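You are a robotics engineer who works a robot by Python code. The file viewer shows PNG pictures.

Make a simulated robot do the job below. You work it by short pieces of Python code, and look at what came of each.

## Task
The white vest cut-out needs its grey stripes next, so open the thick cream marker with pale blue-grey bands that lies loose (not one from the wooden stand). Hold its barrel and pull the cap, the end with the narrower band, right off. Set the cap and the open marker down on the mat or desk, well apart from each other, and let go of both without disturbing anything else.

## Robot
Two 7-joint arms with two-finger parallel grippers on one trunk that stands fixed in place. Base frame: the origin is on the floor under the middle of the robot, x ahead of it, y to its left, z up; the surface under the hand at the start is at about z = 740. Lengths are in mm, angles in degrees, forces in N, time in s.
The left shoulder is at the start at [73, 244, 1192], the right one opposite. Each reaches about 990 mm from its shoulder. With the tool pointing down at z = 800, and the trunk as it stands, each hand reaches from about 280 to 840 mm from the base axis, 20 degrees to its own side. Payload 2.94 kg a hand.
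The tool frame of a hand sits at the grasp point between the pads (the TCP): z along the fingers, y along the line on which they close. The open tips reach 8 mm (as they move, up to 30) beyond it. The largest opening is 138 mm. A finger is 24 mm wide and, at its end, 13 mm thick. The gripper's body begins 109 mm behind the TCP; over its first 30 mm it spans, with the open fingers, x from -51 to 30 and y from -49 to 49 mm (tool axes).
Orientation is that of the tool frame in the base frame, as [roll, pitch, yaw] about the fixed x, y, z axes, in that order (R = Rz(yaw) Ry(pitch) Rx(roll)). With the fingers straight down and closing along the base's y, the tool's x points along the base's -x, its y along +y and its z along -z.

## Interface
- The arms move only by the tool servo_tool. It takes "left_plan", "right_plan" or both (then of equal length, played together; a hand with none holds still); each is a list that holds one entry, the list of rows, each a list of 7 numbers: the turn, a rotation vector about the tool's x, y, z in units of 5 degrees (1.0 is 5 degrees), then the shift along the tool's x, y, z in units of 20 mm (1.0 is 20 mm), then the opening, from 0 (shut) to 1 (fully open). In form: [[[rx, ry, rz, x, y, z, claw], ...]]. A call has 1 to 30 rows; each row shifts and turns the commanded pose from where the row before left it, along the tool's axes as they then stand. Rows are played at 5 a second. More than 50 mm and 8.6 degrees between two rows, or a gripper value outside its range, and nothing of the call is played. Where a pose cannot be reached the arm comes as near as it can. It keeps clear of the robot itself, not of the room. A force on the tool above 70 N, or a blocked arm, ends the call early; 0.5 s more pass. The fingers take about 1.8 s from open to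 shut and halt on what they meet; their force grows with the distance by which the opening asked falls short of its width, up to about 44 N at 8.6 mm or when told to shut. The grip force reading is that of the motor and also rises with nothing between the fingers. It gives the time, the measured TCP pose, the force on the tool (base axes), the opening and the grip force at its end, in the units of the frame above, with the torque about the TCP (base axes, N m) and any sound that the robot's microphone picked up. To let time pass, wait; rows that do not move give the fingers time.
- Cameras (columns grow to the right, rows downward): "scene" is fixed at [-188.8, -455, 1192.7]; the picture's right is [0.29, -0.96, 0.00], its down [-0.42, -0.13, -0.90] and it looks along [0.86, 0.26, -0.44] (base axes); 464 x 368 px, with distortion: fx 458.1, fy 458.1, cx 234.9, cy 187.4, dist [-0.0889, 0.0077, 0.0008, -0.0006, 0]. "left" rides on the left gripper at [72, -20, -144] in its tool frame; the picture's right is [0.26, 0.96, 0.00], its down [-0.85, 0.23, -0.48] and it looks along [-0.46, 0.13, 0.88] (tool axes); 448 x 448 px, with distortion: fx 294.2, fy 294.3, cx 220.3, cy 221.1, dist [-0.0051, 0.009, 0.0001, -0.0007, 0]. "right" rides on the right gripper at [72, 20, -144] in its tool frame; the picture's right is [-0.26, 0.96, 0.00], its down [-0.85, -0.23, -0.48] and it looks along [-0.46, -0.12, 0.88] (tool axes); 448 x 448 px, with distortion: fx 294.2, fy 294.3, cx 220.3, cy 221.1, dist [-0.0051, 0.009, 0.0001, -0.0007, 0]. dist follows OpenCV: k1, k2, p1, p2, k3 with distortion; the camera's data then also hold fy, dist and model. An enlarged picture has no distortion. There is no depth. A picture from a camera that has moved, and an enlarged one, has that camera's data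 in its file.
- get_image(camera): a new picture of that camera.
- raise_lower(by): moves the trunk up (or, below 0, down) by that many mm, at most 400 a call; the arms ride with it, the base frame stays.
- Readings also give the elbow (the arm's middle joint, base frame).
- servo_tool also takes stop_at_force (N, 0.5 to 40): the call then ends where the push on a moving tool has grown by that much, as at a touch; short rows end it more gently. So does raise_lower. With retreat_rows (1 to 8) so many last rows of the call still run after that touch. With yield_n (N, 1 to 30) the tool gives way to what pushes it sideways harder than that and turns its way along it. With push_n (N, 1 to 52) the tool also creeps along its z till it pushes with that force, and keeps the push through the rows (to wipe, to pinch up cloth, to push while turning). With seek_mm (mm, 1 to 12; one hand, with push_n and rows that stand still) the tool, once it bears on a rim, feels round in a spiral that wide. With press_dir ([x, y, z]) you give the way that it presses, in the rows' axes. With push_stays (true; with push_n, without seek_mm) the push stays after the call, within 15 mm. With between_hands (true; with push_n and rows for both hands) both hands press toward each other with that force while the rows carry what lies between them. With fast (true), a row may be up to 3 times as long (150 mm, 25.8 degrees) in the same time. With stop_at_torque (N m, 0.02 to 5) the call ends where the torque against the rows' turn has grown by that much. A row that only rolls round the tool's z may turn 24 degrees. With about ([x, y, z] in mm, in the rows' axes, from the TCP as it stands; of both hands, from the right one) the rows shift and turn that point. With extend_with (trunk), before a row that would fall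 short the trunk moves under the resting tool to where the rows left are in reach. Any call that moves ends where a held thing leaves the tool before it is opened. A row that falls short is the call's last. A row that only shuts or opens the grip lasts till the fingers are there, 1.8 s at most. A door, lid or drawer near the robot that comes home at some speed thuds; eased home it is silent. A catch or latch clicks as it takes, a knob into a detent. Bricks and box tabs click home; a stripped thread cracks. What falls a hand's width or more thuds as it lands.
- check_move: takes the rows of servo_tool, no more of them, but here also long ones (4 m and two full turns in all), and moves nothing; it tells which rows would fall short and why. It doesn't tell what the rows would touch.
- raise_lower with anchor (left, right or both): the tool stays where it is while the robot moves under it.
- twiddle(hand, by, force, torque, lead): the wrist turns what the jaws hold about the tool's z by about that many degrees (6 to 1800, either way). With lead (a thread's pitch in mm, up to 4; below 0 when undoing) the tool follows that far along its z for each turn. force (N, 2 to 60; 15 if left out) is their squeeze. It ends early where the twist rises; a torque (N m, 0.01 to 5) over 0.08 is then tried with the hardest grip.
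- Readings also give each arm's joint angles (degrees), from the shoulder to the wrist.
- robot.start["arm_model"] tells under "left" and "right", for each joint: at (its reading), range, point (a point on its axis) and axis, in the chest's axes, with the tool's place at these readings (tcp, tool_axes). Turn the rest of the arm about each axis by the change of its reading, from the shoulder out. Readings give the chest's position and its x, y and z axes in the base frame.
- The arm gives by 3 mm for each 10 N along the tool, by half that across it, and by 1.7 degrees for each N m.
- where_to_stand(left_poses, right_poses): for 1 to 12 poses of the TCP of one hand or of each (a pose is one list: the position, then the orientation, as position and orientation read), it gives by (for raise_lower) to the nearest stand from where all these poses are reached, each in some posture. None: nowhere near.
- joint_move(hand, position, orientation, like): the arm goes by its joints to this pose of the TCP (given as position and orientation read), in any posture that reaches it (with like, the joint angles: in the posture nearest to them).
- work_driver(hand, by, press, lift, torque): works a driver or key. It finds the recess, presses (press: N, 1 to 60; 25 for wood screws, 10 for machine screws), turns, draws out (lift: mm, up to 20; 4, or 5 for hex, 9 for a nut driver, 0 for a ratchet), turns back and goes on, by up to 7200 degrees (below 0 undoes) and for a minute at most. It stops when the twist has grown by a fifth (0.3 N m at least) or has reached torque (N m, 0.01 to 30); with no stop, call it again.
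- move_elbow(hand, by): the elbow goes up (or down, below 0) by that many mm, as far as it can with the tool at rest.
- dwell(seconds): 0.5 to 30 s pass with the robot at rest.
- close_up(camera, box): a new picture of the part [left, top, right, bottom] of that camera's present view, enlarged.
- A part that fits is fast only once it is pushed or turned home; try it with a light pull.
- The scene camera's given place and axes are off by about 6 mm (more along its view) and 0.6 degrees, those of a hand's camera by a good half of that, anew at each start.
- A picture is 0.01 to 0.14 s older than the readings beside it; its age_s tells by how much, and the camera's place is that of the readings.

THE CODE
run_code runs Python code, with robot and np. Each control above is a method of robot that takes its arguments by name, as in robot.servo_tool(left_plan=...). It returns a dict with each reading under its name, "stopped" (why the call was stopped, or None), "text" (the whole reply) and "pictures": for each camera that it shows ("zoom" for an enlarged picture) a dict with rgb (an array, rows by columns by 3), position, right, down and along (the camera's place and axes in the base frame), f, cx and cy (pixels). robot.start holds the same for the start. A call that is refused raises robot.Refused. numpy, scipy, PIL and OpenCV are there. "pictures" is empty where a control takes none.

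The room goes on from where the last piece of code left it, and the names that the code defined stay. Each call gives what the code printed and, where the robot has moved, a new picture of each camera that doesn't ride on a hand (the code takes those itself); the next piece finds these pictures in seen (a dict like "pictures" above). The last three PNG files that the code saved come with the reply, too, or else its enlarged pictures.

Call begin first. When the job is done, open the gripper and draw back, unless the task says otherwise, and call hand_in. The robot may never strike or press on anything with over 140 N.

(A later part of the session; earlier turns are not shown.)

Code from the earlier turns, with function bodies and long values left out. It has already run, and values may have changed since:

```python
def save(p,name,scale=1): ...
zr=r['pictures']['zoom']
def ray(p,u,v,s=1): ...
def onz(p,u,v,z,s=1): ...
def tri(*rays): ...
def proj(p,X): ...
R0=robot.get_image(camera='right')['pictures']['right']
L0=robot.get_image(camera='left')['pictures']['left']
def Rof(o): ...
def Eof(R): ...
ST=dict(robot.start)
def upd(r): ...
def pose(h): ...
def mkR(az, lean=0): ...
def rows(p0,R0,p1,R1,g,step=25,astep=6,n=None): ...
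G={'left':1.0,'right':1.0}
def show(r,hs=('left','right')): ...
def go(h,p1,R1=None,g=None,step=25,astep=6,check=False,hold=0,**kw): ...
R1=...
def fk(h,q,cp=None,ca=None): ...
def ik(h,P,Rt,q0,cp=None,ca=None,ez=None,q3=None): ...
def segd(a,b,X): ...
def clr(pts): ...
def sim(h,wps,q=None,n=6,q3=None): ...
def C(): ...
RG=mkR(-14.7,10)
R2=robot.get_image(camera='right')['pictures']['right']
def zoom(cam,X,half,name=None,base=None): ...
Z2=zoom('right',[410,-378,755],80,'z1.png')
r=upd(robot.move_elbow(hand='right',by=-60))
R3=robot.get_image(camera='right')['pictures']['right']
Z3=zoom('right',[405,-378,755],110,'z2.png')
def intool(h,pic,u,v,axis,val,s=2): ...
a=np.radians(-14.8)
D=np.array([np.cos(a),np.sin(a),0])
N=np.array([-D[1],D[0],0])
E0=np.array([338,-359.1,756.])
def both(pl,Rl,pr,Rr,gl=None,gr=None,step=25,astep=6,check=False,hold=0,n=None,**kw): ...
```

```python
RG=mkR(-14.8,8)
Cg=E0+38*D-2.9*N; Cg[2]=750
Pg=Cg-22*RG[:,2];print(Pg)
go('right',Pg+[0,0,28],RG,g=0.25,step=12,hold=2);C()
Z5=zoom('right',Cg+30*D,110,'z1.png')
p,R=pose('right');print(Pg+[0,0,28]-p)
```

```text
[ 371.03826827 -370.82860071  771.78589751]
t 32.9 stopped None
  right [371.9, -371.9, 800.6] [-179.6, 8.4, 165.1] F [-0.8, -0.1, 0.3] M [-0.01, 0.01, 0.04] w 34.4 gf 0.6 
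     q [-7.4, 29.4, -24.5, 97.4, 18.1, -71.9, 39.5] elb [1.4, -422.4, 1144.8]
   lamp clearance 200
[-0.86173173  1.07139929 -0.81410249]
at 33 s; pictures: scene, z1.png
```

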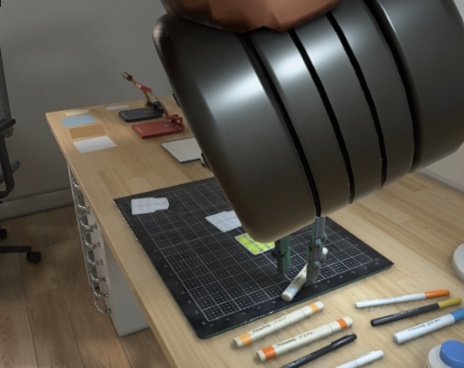

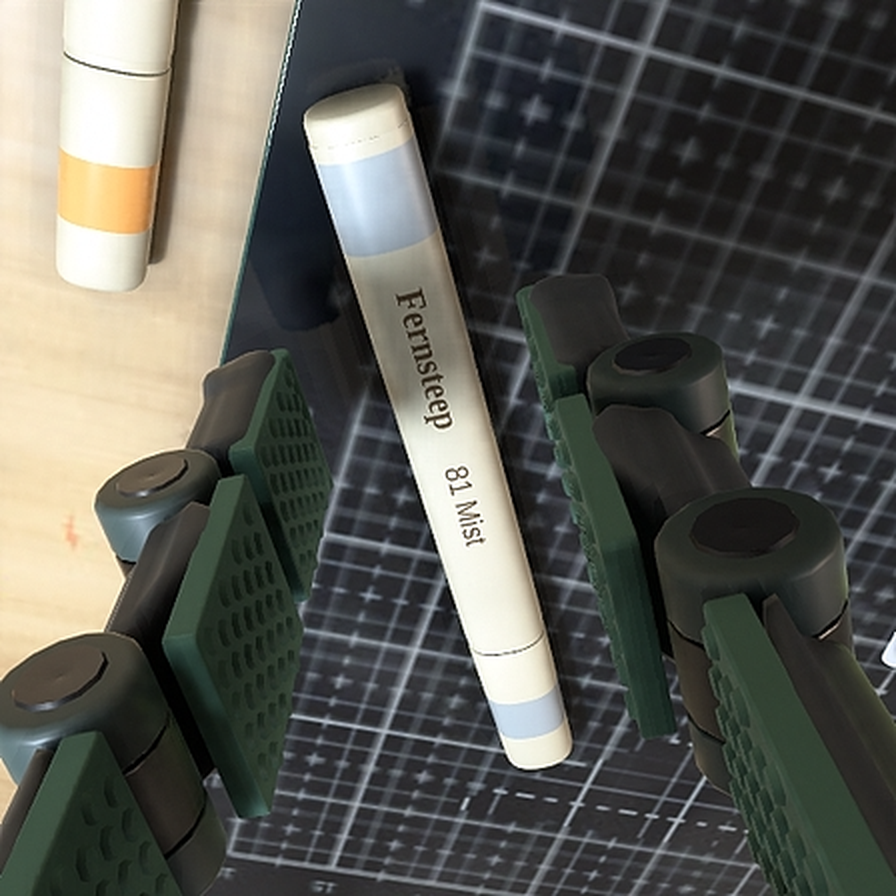

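```python
p,R=pose('right')
print('F',tri(ray(Z2,373,237,2),ray(Z3,414,292,2),ray(Z5,411,294,2)))
for z in (752,755):
    P=np.array([onz(Z5,u,v,z,2) for u,v in [(308,148),(412,120),(471,650),(541,630),(503,748),(571,734)]]);m=(P[::2]+P[1::2])/2
    print(z,[(R.T@(x-p)).round(1) for x in m],np.linalg.norm(P[::2]-P[1::2],axis=1).round(1))
print(intool('right',Z5,287,351,0,12),intool('right',Z5,517,292,0,12))
```

```text
F (array([ 368. , -366.7,  759.3]), [0.4, 1.3, 0.9])
752 [array([36.9,  2.1, 43.7]), array([-72.7,   1.6,  59.9]), array([-104.7,    1.9,   64.6])] [16.4 15.1 15.4]
755 [array([37.5,  2.4, 40.5]), array([-70.2,   1.9,  56.5]), array([-101.7,    2.2,   61.1])] [16.2 14.9 15.2]
[ 12.  -16.   27.2] [12.  19.7 27.2]
at 33 s; pictures: none, as the robot has not moved
```

```python
p,R=pose('right')
go('right',[p[0],p[1],781],R,step=8)
p,R=pose('right')
r=go('right',[p[0],p[1],763],R,step=1.5,stop_at_force=3);print(r['text'])
Z6=zoom('right',Cg+30*D,110,'z1.png')
z=robot.close_up(camera='scene',box=[255,225,345,310])['pictures']['zoom'];save(z,'z2.png',2)
```

```text
t 34.1 stopped None
  right [372.8, -371.6, 780.3] [179.9, 8.1, 165.2] F [0.3, 0.9, -0.5] M [0.04, 0.03, -0.02] w 34.4 gf 0.1 
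     q [-6.6, 28.5, -25.0, 93.5, 18.3, -69.2, 38.8] elb [4.2, -415.2, 1145.2]
t 35.8 stopped stopped in row 6 (right hand): the force on the tool changed by as much as was asked; the commanded pose now lies on the row's line, as far along as the tool got
  right [372.8, -372.0, 776.6] [179.9, 8.0, 165.2] F [0.6, -0.2, 0.9] M [-0.06, 0.0, 0.05] w 34.4 gf 0.1 
     q [-6.5, 28.4, -25.1, 92.9, 18.2, -68.8, 38.7] elb [5.8, -414.6, 1144.2]
time_s: 35.8
left_position: [470.1, 59.2, 1299.4]
left_orientation: [179.8, 24.8, 89.7]
left_force: [0.6, -0.2, -0.2]
left_moment: [-0.03, 0.02, 0.01]
left_grip_width: 138.0
left_grip_force: 0.1
left_joint angles: [61.3, 53.5, -43.4, 127.4, 93.4, -84.3, -7.9]
left_elbow: [328.5, 480.5, 1425.9]
right_position: [372.8, -372.0, 776.6]
right_orientation: [179.9, 8.0, 165.2]
right_force: [0.6, -0.2, 0.9]
right_moment: [-0.06, 0.0, 0.05]
right_grip_width: 34.4
right_grip_force: 0.1
right_joint angles: [-6.5, 28.4, -25.1, 92.9, 18.2, -68.8, 38.7]
right_elbow: [5.8, -414.6, 1144.2]
right joints allow a turn about the tool's z of: [120.0, -320.0]
trunk travel left (down, up): [-650.0, 84.0]
chest position: [1.6, -0.1, 1479.6]
chest axes: [[1.0, 0.0, -0.0019], [0.0, 1.0, 0.0001], [0.0019, -0.0001, 1.0]]
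stopped in row 6 (right hand): the force on the tool changed by as much as was asked; the commanded pose now lies on the row's line, as far along as the tool got
at 36 s; pictures: scene, z1.png, z2.png
```

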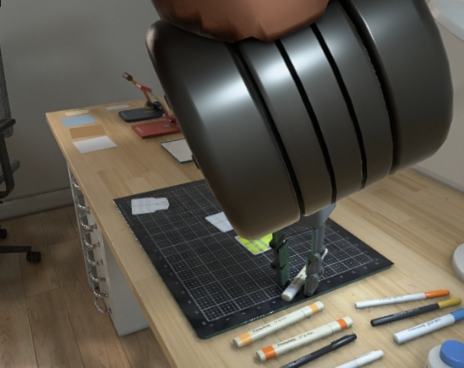

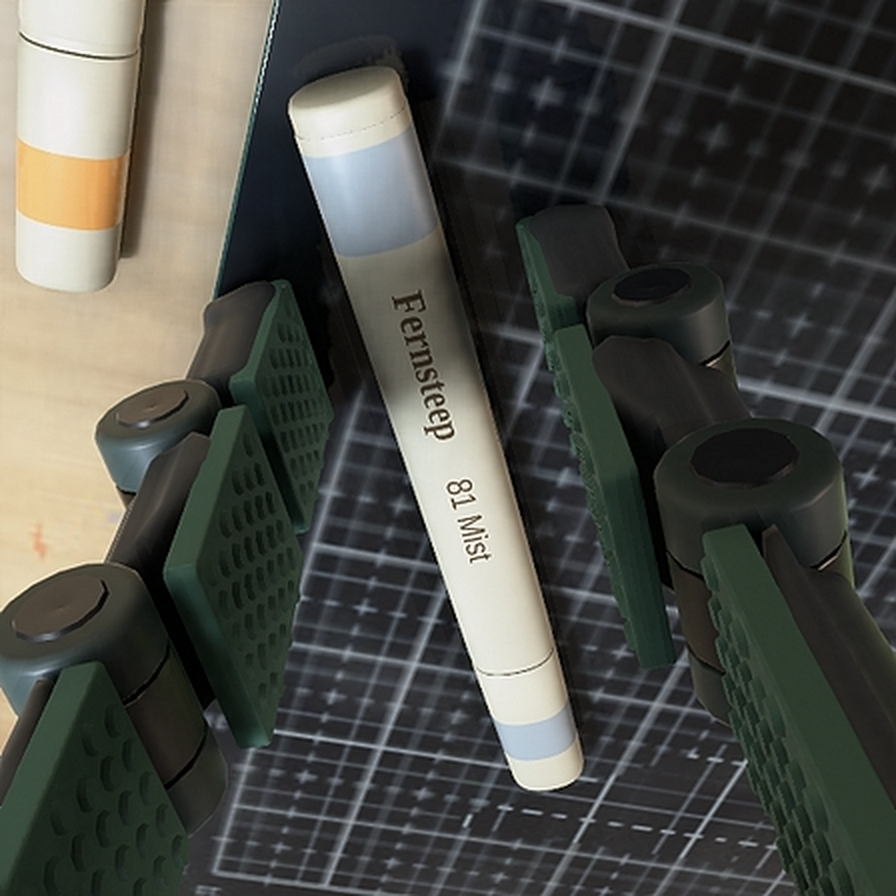

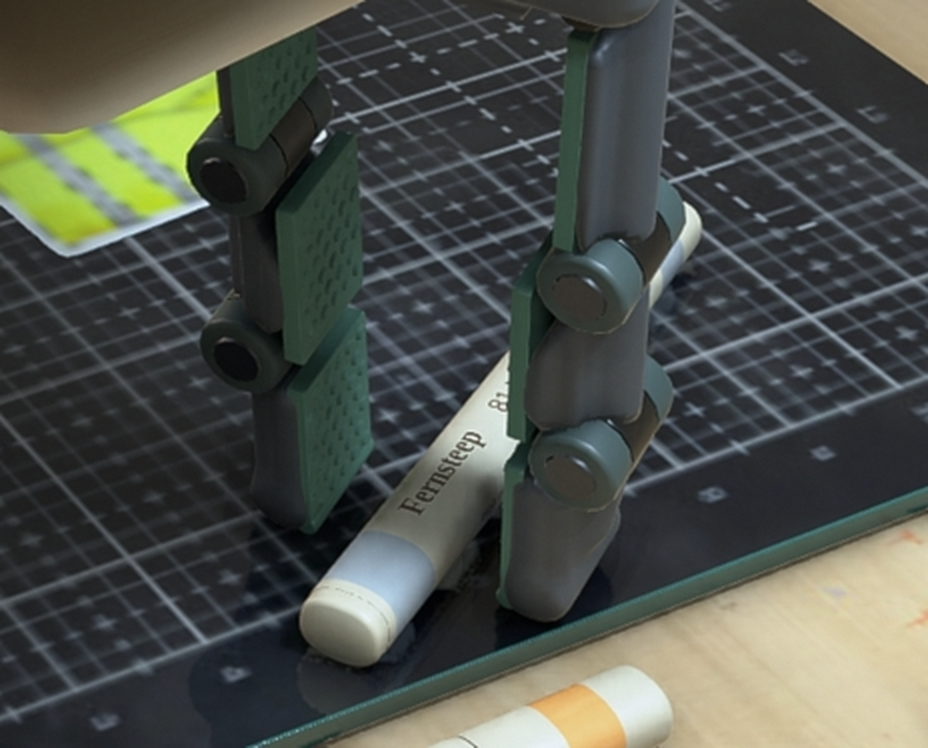

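```python
p,R=pose('right')
go('right',[p[0],p[1],778.6],R,step=2,hold=1)
def grip(h,gs):
    G[h]=gs[-1]
    r=upd(robot.servo_tool(**{h+'_plan':[[[0]*6+[float(g)] for g in gs]]}));show(r,(h,));return r
grip('right',[0.2,0.16,0.13,0.10,0.08,0.08])
grip('right',[0.05,0.02,0,0,0])
Z6=zoom('right',Cg+30*D,110,'z1.png')
z=robot.close_up(camera='scene',box=[255,225,345,310])['pictures']['zoom'];save(z,'z2.png',2)
```

```text
t 36.3 stopped None
  right [371.8, -371.4, 779.6] [179.9, 8.1, 165.2] F [-0.2, 0.3, 0.0] M [0.03, 0.0, 0.01] w 34.4 gf 0.2 
     q [-6.7, 28.5, -25.0, 93.4, 18.2, -69.0, 38.7] elb [4.2, -417.8, 1143.7]
t 38.5 stopped None
  right [372.3, -370.9, 779.6] [179.9, 8.0, 165.2] F [0.0, 0.2, 0.9] M [0.03, 0.01, 0.01] w 15.6 gf 20.2 
     q [-6.6, 28.4, -25.0, 93.3, 18.3, -69.1, 38.7] elb [2.9, -415.3, 1141.7]
t 39.9 stopped None
  right [372.9, -371.8, 778.9] [179.9, 8.0, 165.2] F [0.2, -0.7, -0.1] M [0.0, -0.01, 0.02] w 15.2 gf 43.9 
     q [-6.5, 28.4, -25.0, 93.2, 18.3, -69.1, 38.7] elb [4.8, -414.1, 1145.3]
at 40 s; pictures: scene, z1.png, z2.png
```

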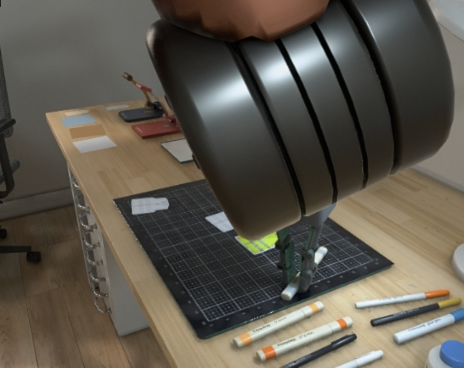

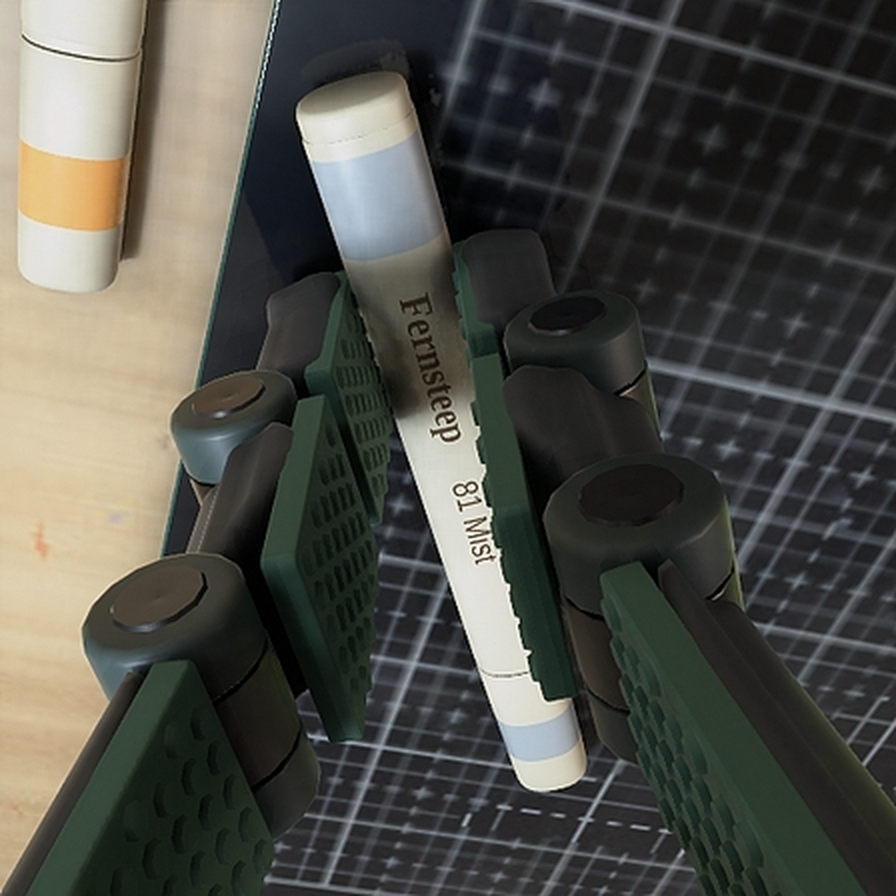

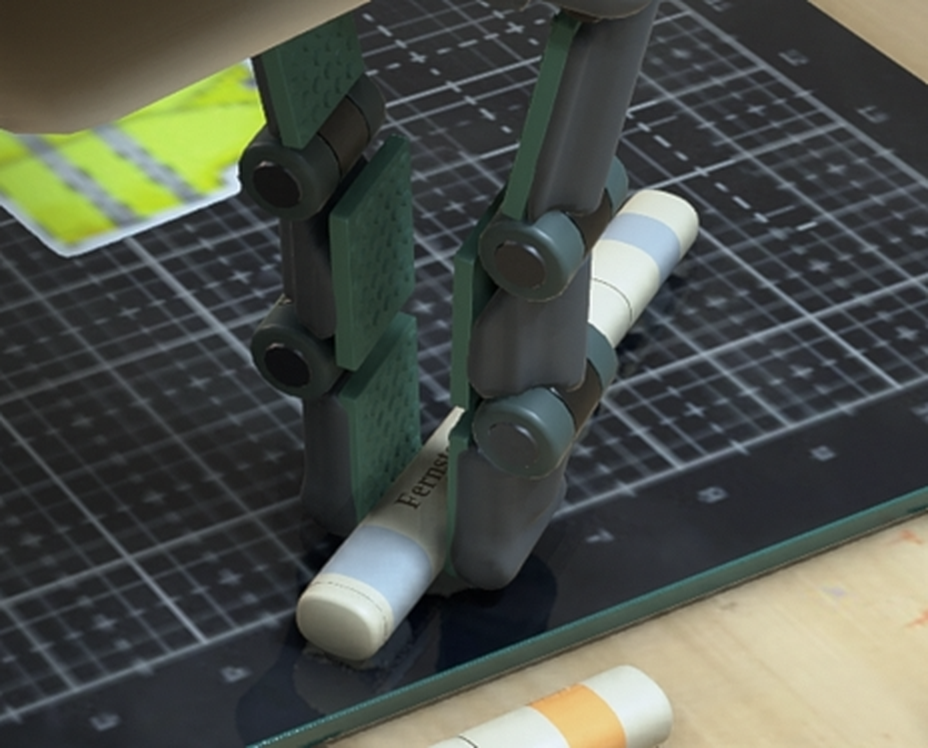

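```python
pgr,Rgr=pose('right')
go('right',pgr+[0,0,10],Rgr,step=4)
go('right',pgr+[0,0,55],Rgr,step=12,hold=1);C()
Z7=zoom('right',Cg+30*D+[0,0,55],110,'z1.png')
z=robot.close_up(camera='scene',box=[255,195,345,280])['pictures']['zoom'];save(z,'z2.png',2)
```

```text
t 41.0 stopped None
  right [370.7, -372.1, 789.4] [179.9, 8.0, 165.2] F [-0.3, -0.5, -0.4] M [0.0, 0.02, 0.0] w 15.2 gf 43.4 
     q [-7.1, 29.0, -24.6, 95.5, 18.5, -70.6, 38.9] elb [0.3, -419.6, 1143.8]
t 42.3 stopped None
  right [372.9, -371.5, 834.8] [179.9, 8.0, 165.2] F [-0.1, 0.5, 1.0] M [0.02, -0.01, -0.03] w 15.2 gf 43.1 
     q [-7.8, 30.8, -22.7, 103.3, 19.9, -77.2, 39.7] elb [-3.3, -431.1, 1150.7]
   lamp clearance 186
at 42 s; pictures: scene, z1.png, z2.png
```

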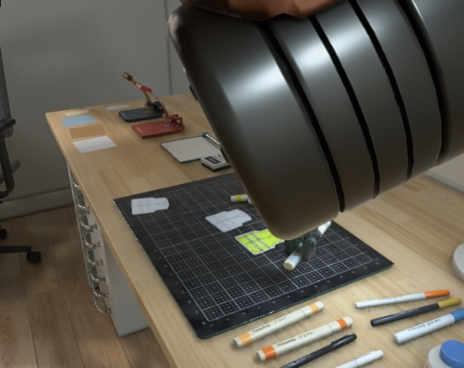

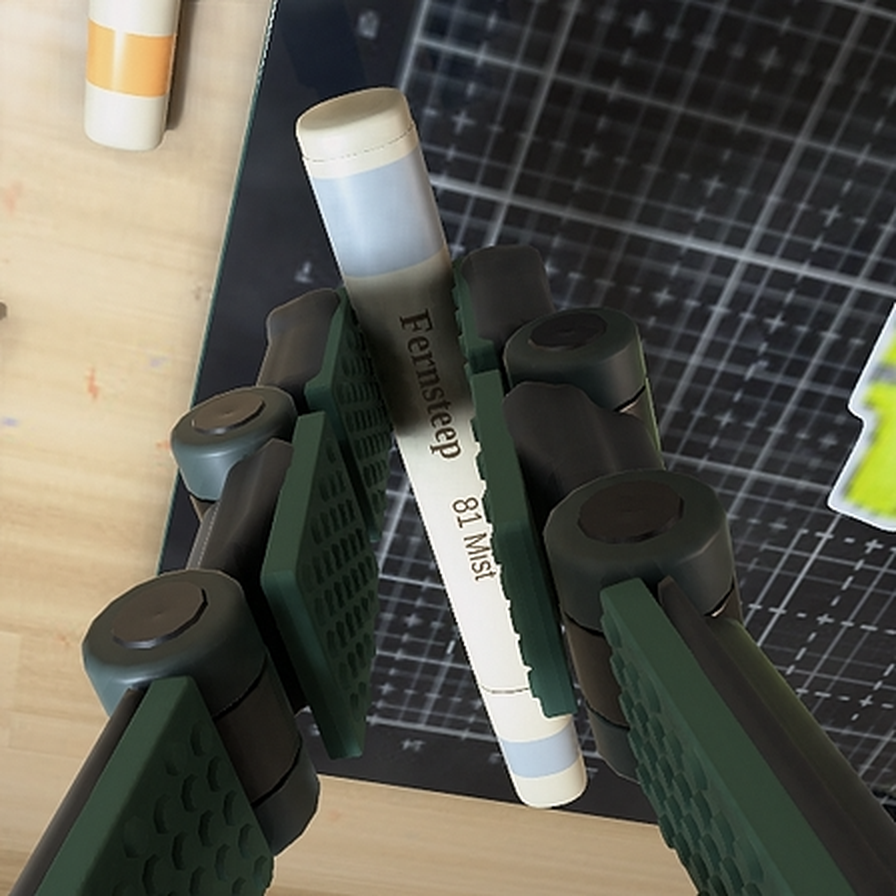

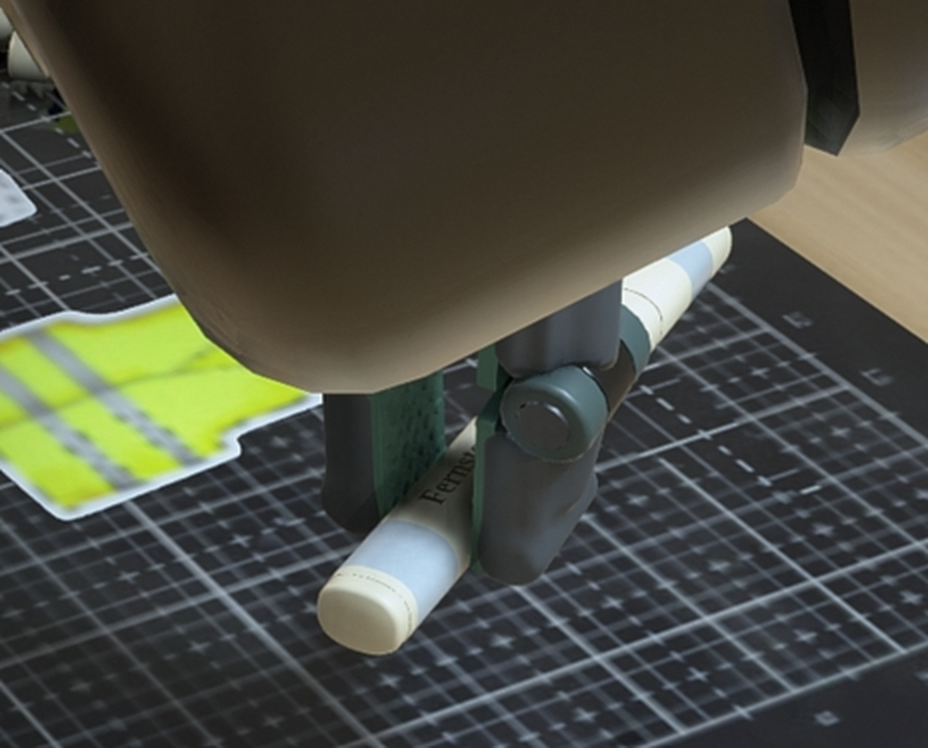

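```python
go('right',[385,-310,835],mkR(20,8),step=18,astep=5);c=C()
if c>165: go('right',[405,-260,835],mkR(55,8),step=18,astep=5);c=C()
if c>160: go('right',[425,-215,835],mkR(90,8),step=18,astep=5);c=C()
```

```text
t 44.2 stopped None
  right [387.2, -310.0, 834.0] [-179.8, 7.9, -160.1] F [-0.8, 0.0, -0.9] M [-0.02, 0.01, -0.02] w 15.2 gf 44.0 
     q [-2.1, 36.2, -34.4, 104.4, 25.6, -73.7, 16.6] elb [31.2, -456.5, 1169.4]
   lamp clearance 200
t 46.8 stopped None
  right [404.8, -259.8, 833.8] [-179.9, 8.0, -125.0] F [1.0, 0.3, -0.4] M [0.0, -0.01, -0.01] w 15.2 gf 43.7 
     q [7.4, 39.8, -45.6, 102.8, 34.1, -71.1, -9.6] elb [92.0, -470.2, 1181.6]
   lamp clearance 188
t 48.9 stopped None
  right [422.1, -214.2, 836.0] [179.9, 7.9, -89.9] F [0.1, -0.6, 0.4] M [-0.04, -0.02, 0.01] w 15.2 gf 43.6 
     q [18.8, 40.3, -56.0, 99.0, 43.5, -70.4, -38.2] elb [158.3, -462.0, 1203.0]
   lamp clearance 163
at 49 s; pictures: scene
```

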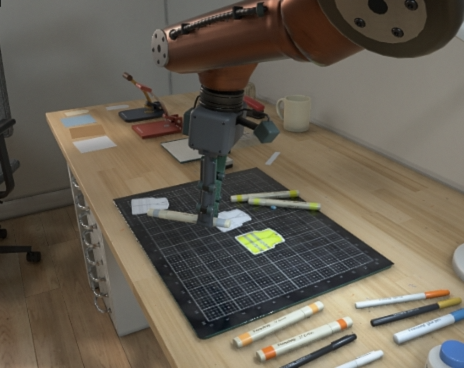

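```python
r=upd(robot.move_elbow(hand='right',by=-40));show(r,('right',));C()
RL=mkR(-90,8)
c=go('left',[430,0,900],RL,g=0.3,check=True)
if 'every row' in c['text']:
    go('left',[430,0,900],RL,g=0.3,hold=1)
    pr,Rr=pose('right');cap=pr+np.array([0,93.5,-26])
    ZL1=zoom('left',cap,80,'z1.png')
    go('left',[pr[0],-50,845],RL,step=15,hold=2)
    ZL2=zoom('left',cap,90,'z2.png')
```

```text
t 49.9 stopped None
  right [421.8, -214.0, 836.0] [179.9, 7.9, -89.9] F [0.3, 0.0, -0.1] M [-0.01, 0.01, 0.0] w 15.2 gf 43.6 
     q [12.2, 33.1, -44.3, 97.9, 37.8, -77.7, -46.3] elb [125.0, -429.4, 1165.7]
   lamp clearance 201
every row is in reach
t 54.1 stopped None
  left [430.0, -0.8, 901.4] [-179.9, 7.7, 90.1] F [-0.1, 0.4, -0.1] M [-0.05, 0.0, 0.02] w 41.4 gf 0.0 
     q [43.3, 26.7, -79.3, 99.3, 48.0, -72.4, -7.9] elb [295.6, 354.0, 1236.9]
t 55.9 stopped None
  left [422.4, -53.5, 844.0] [-179.9, 8.2, 90.1] F [-0.3, 0.0, 0.0] M [0.0, 0.02, -0.02] w 41.3 gf 0.1 
     q [41.8, 16.8, -82.2, 85.9, 45.1, -67.3, -8.9] elb [286.0, 298.7, 1209.3]
at 56 s; pictures: scene, z1.png, z2.png
```

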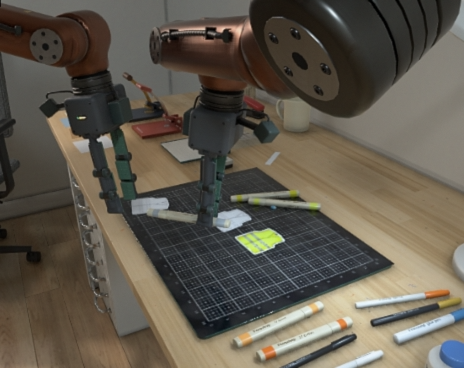

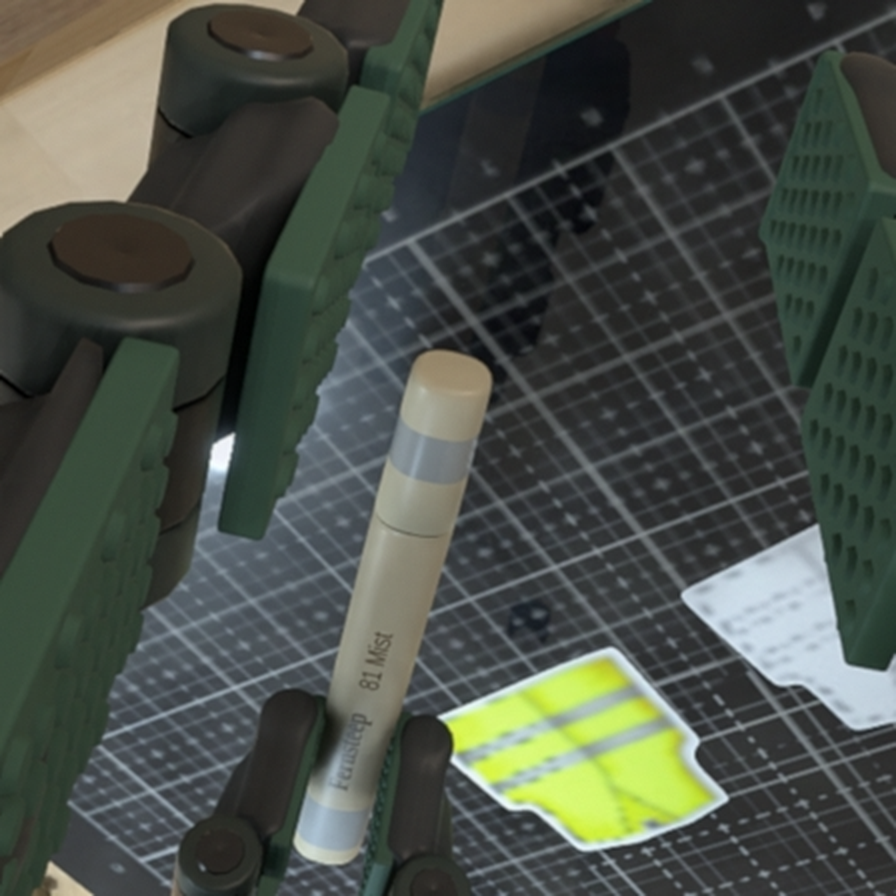

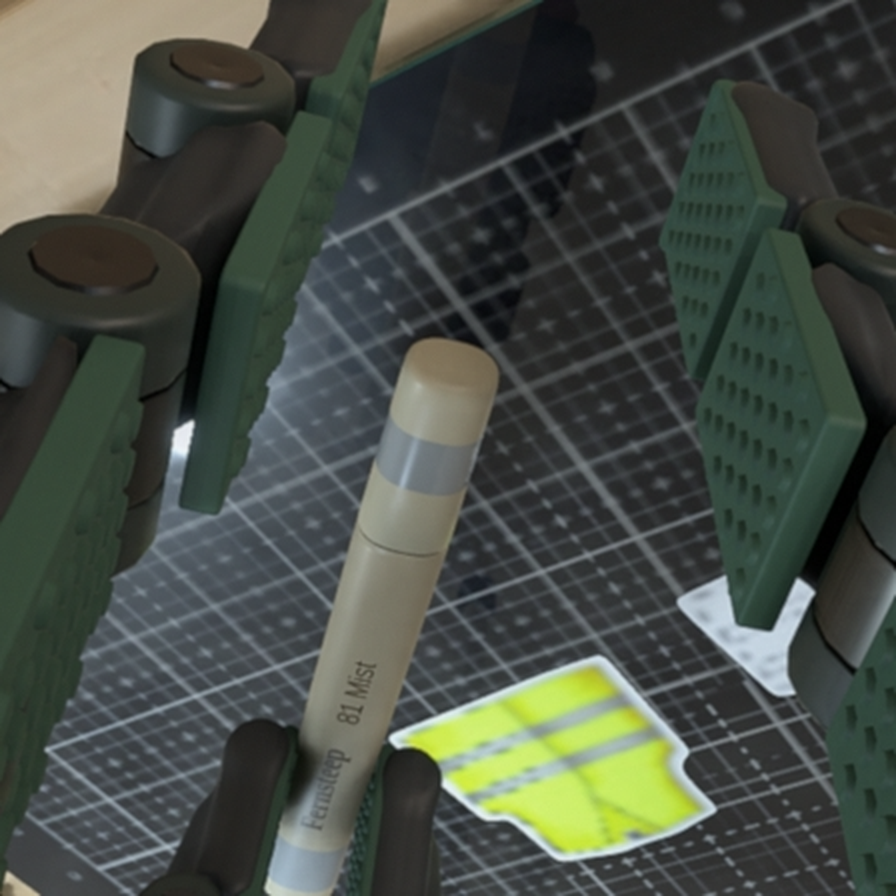

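```python
pl,Rl=pose('left');pr,Rr=pose('right')
for z in (807,810,813):
    P=np.array([onz(ZL2,u,v,z,2) for u,v in [(399,375),(497,392),(360,530),(445,548),(276,845),(340,858)]]);m=(P[::2]+P[1::2])/2
    print(z,m.round(1).tolist(),np.linalg.norm(P[::2]-P[1::2],axis=1).round(1))
print('pad',intool('left',ZL2,716,81,0,12),intool('left',ZL2,660,246,0,-12))
zl=robot.close_up(camera='left',box=[150,150,300,300])['pictures']['zoom'];save(zl,'z1.png',2)
ZS=robot.close_up(camera='scene',box=[110,170,240,250])['pictures']['zoom'];save(ZS,'z2.png',2)
```

```text
807 [[418.9, -109.1, 807.0], [419.1, -145.4, 807.0], [419.2, -243.6, 807.0]] [15.4 14.7 13.6]
810 [[418.6, -106.5, 810.0], [418.8, -142.1, 810.0], [418.9, -238.6, 810.0]] [15.1 14.4 13.3]
813 [[418.3, -103.8, 813.0], [418.5, -138.8, 813.0], [418.6, -233.6, 813.0]] [14.8 14.2 13.1]
pad [12.  18.7 34.5] [-12.   18.2  31.9]
at 56 s; pictures: z1.png, z2.png
```

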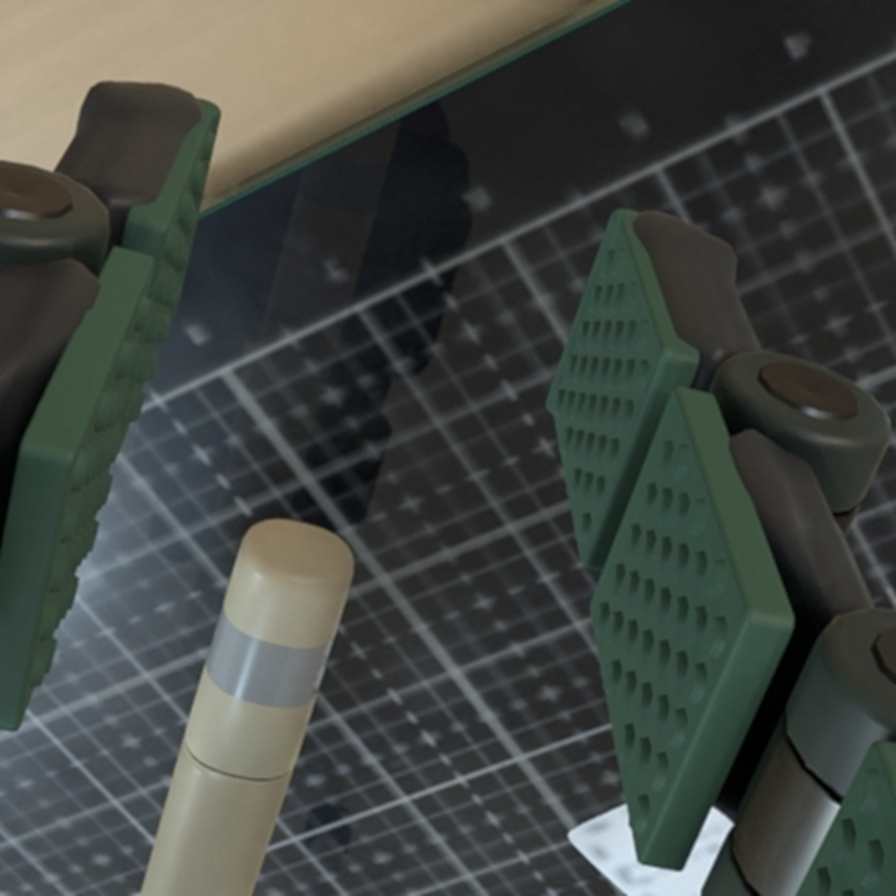

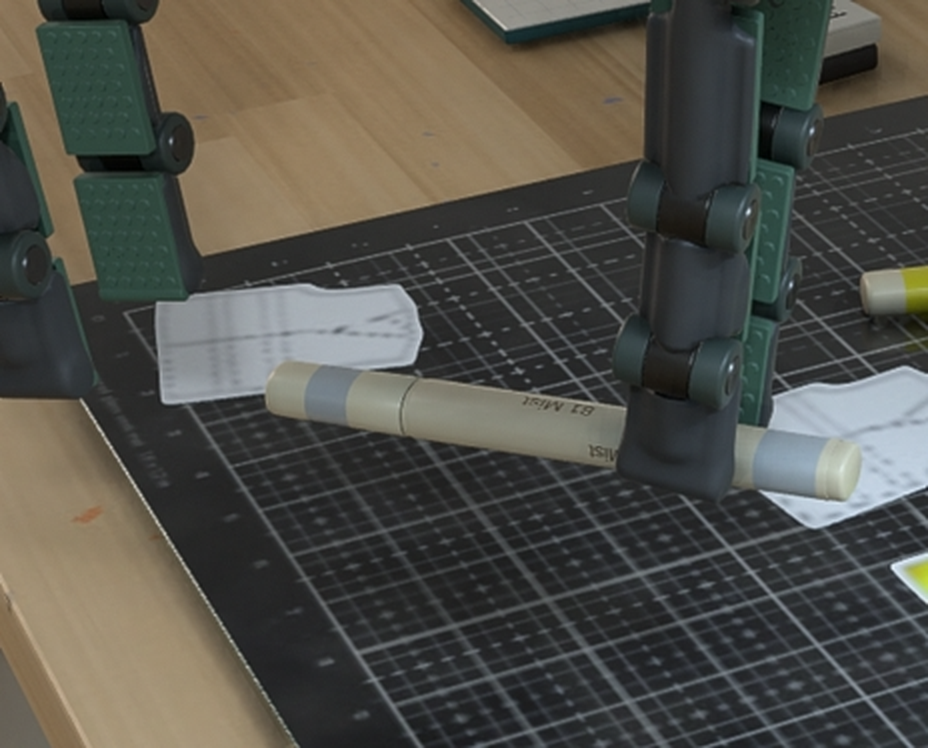

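```python
print(intool('left',zl,220,107,0,12),intool('left',zl,615,211,0,12))
c=go('left',[421.3,-117,836],RL,check=True)
if 'every row' in c['text']:
    go('left',[421.3,-85,837],RL,step=10,hold=1)
    go('left',[421.3,-116,836],RL,step=5,stop_at_force=4,hold=1)
show(ST|{'text':''})
zl=robot.close_up(camera='left',box=[150,150,300,300])['pictures']['zoom'];save(zl,'z1.png',2)
ZS=robot.close_up(camera='scene',box=[130,170,240,250])['pictures']['zoom'];save(ZS,'z2.png',2)
```

```text
[ 12.  -25.4  35. ] [12.  18.7 34.4]
every row is in reach
t 57.1 stopped None
  left [420.3, -84.7, 836.5] [-179.9, 8.2, 90.1] F [0.2, -0.1, -0.1] M [0.01, 0.01, 0.01] w 41.3 gf 0.1 
     q [42.3, 11.9, -82.7, 80.6, 45.1, -66.6, -8.8] elb [284.8, 261.3, 1205.6]
t 59.0 stopped None
  left [420.7, -113.2, 837.0] [179.6, 7.9, 89.6] F [-0.6, 0.2, -0.3] M [0.01, 0.02, -0.03] w 41.3 gf 0.1 
     q [43.4, 7.5, -83.0, 76.3, 45.0, -66.7, -8.7] elb [288.8, 234.0, 1206.8]
t 59.0 stopped None
  left [420.7, -113.2, 837.0] [179.6, 7.9, 89.6] F [-0.6, 0.2, -0.3] M [0.01, 0.02, -0.03] w 41.3 gf 0.1 
     q [43.4, 7.5, -83.0, 76.3, 45.0, -66.7, -8.7] elb [288.8, 234.0, 1206.8]
  right [422.0, -214.1, 836.0] [179.9, 7.9, -89.9] F [-0.2, 0.1, -0.4] M [-0.01, 0.0, 0.04] w 15.2 gf 44.0 
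     q [12.3, 33.0, -44.4, 97.9, 37.8, -77.7, -46.3] elb [127.1, -428.5, 1165.2]
at 59 s; pictures: scene, z1.png, z2.png
```

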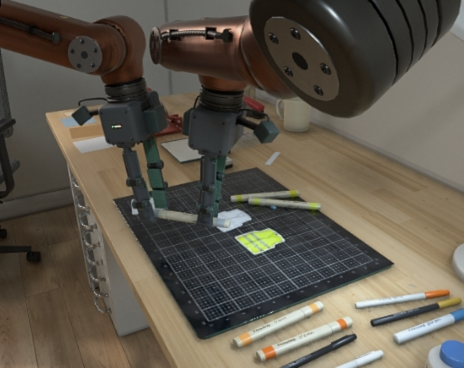

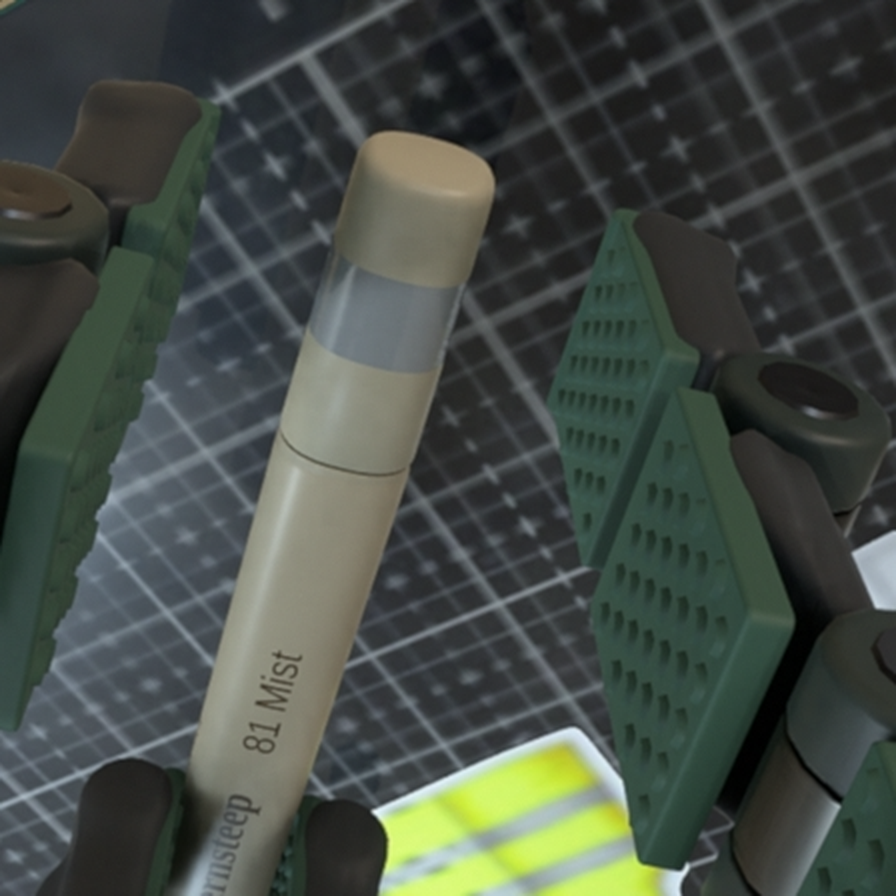

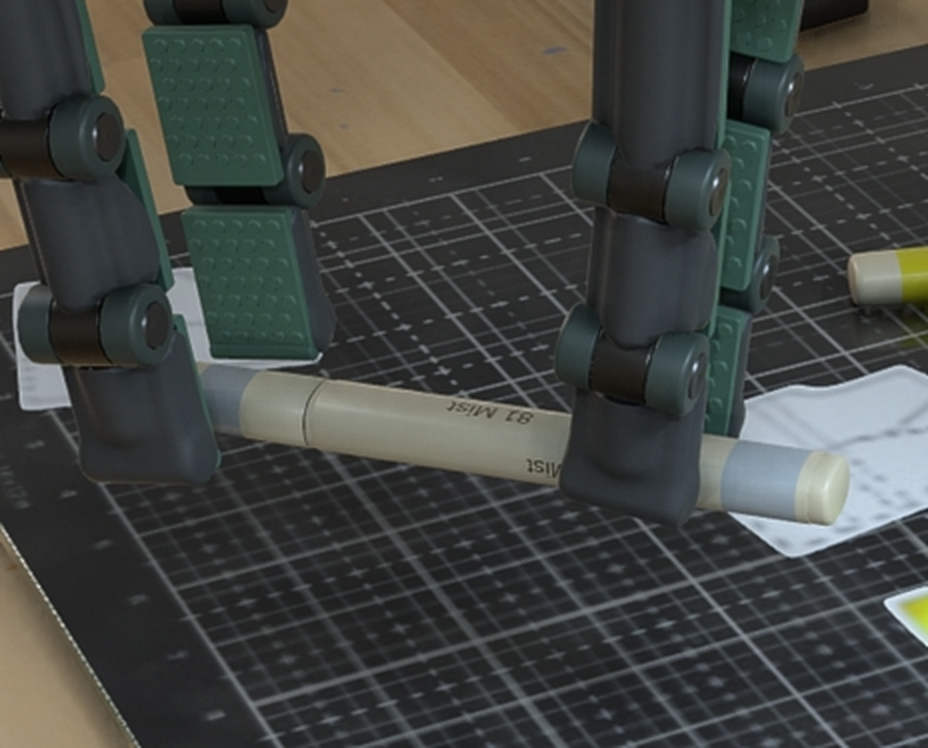

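```python
pl,Rl=pose('left')
P=np.array([onz(zl,u,v,809,2) for u,v in [(335,245),(473,278),(281,428),(410,465)]]);m=(P[::2]+P[1::2])/2
print([(Rl.T@(x-pl)).round(1) for x in m])
go('left',[421.3,-116.5,835.5],RL,g=0.2,step=2,hold=2)
grip('left',[0.16,0.14,0.12,0.10,0.10,0.10]);show(ST|{'text':''})
zl=robot.close_up(camera='left',box=[150,150,300,300])['pictures']['zoom'];save(zl,'z1.png',2)
ZS=robot.close_up(camera='scene',box=[130,170,240,250])['pictures']['zoom'];save(ZS,'z2.png',2)
```

```text
[array([ 1.7, -1.7, 28. ]), array([-23.8,  -1.9,  31.6])]
t 59.8 stopped None
  left [422.5, -117.6, 835.4] [-179.9, 8.1, 90.0] F [-0.1, 0.4, 0.2] M [0.02, -0.01, -0.01] w 27.3 gf 0.0 
     q [43.5, 6.6, -82.8, 74.9, 45.6, -66.4, -8.9] elb [287.3, 230.0, 1206.2]
t 61.7 stopped None
  left [422.7, -117.2, 834.9] [-179.9, 8.0, 90.1] F [0.5, 0.8, -0.6] M [0.02, -0.01, 0.0] w 15.3 gf 4.8 
     q [43.5, 6.5, -82.8, 74.8, 45.6, -66.5, -8.9] elb [286.2, 230.3, 1203.9]
t 61.7 stopped None
  left [422.7, -117.2, 834.9] [-179.9, 8.0, 90.1] F [0.5, 0.8, -0.6] M [0.02, -0.01, 0.0] w 15.3 gf 4.8 
     q [43.5, 6.5, -82.8, 74.8, 45.6, -66.5, -8.9] elb [286.2, 230.3, 1203.9]
  right [421.8, -214.3, 836.1] [179.9, 8.0, -89.8] F [-1.5, -1.3, 0.7] M [0.05, 0.03, 0.05] w 15.2 gf 43.8 
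     q [12.2, 33.1, -44.3, 97.9, 37.9, -77.7, -46.4] elb [124.1, -430.5, 1165.3]
at 62 s; pictures: scene, z1.png, z2.png
```

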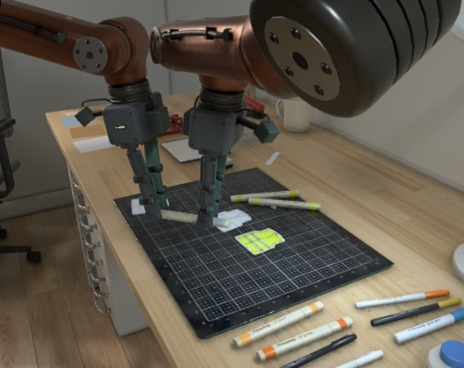

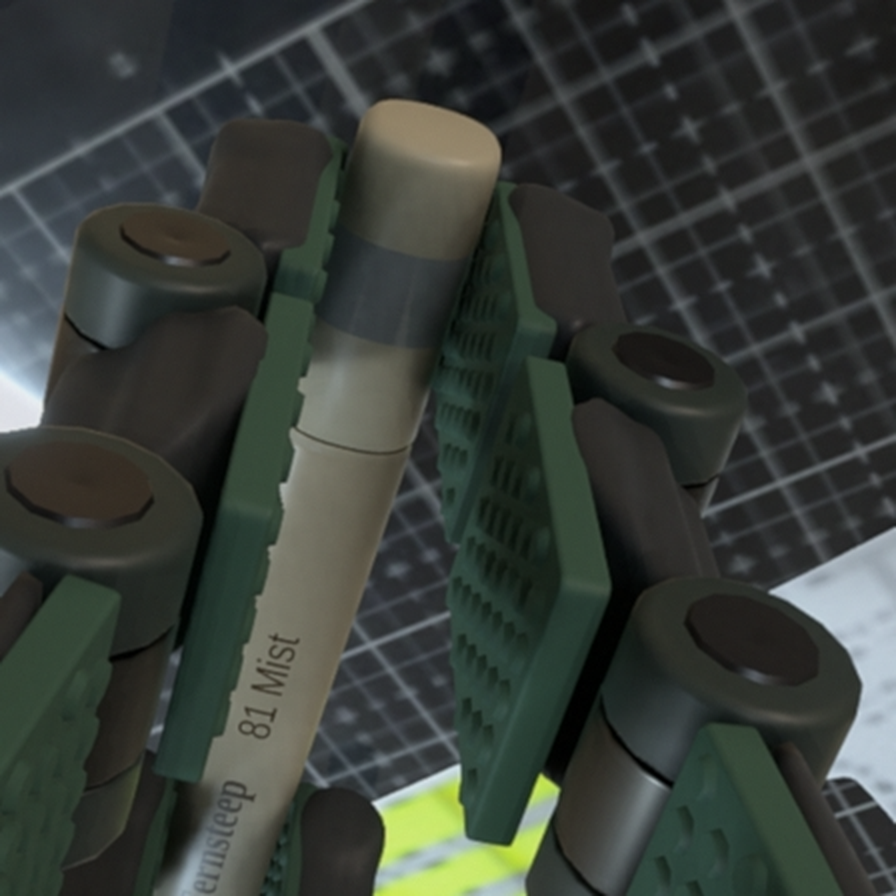

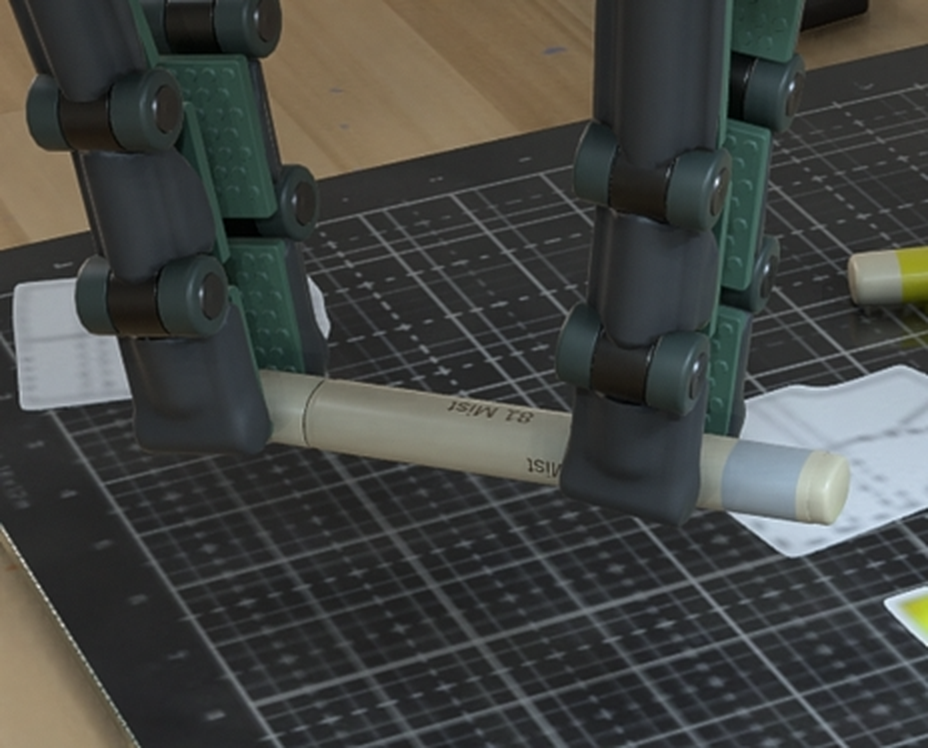

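```python
grip('left',[0.07,0.04,0,0,0]);show(ST|{'text':''},('right',))
pl0,Rl0=pose('left')
def rel(h,dp,n,g=None,hold=0,**kw):
    p,R=pose(h);g=G[h] if g is None else g;G[h]=g
    rw=[[0,0,0]+[float(x) for x in R.T@np.array(dp,float)/n/20]+[g]]*n+[[0]*6+[g]]*hold
    r=upd(robot.servo_tool(**{h+'_plan':[rw]},**kw));show(r);return r
r=rel('left',[0,12,0],10,hold=2);print(r['text'])
zl=robot.close_up(camera='left',box=[150,150,300,300])['pictures']['zoom'];save(zl,'z1.png',2)
ZS=robot.close_up(camera='scene',box=[130,170,240,250])['pictures']['zoom'];save(ZS,'z2.png',2)
```

```text
t 63.1 stopped None
  left [423.0, -117.3, 834.9] [-179.8, 7.9, 90.1] F [-0.6, 0.8, 0.6] M [0.0, -0.01, -0.01] w 15.3 gf 43.5 
     q [43.6, 6.4, -82.8, 74.6, 45.7, -66.6, -8.9] elb [290.9, 228.8, 1204.5]
t 63.1 stopped None
  right [422.0, -214.3, 836.2] [179.9, 8.0, -89.9] F [1.0, -0.4, 0.7] M [0.02, 0.01, 0.0] w 15.2 gf 44.1 
     q [12.2, 33.1, -44.3, 97.9, 37.9, -77.7, -46.4] elb [124.1, -430.5, 1165.3]
t 65.6 stopped None
  left [420.8, -106.2, 835.7] [-179.8, 7.9, 90.1] F [0.1, 0.3, 0.7] M [0.01, -0.02, -0.02] w 15.3 gf 43.6 
     q [43.0, 8.4, -82.7, 76.9, 45.3, -66.8, -8.8] elb [286.1, 242.6, 1203.3]
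  right [422.9, -214.6, 837.4] [179.9, 7.9, -89.9] F [-0.4, -0.9, -0.3] M [0.0, 0.01, 0.04] w 15.2 gf 44.0 
     q [12.2, 33.1, -44.3, 97.9, 37.8, -77.7, -46.3] elb [124.1, -430.5, 1165.3]
  ! heard: pop
time_s: 65.6
left_position: [420.8, -106.2, 835.7]
left_orientation: [-179.8, 7.9, 90.1]
left_force: [0.1, 0.3, 0.7]
left_mean force: [0.19, 0.08, 0.47]
left_moment: [0.01, -0.02, -0.02]
left_grip_width: 15.3
left_grip_force: 43.6
left_joint angles: [43.0, 8.4, -82.7, 76.9, 45.3, -66.8, -8.8]
left_elbow: [286.1, 242.6, 1203.3]
right_position: [422.9, -214.6, 837.4]
right_orientation: [179.9, 7.9, -89.9]
right_force: [-0.4, -0.9, -0.3]
right_mean force: [-0.19, 0.08, 0.48]
right_moment: [0.0, 0.01, 0.04]
right_grip_width: 15.2
right_grip_force: 44.0
right_joint angles: [12.2, 33.1, -44.3, 97.9, 37.8, -77.7, -46.3]
right_elbow: [124.1, -430.5, 1165.3]
left joints allow a turn about the tool's z of: [200.0, -140.0]
trunk travel left (down, up): [-650.0, 84.0]
chest position: [1.7, -0.2, 1479.2]
chest axes: [[1.0, 0.0, -0.0019], [0.0, 1.0, 0.0002], [0.0019, -0.0002, 1.0]]
heard: pop
at 66 s; pictures: scene, z1.png, z2.png
```

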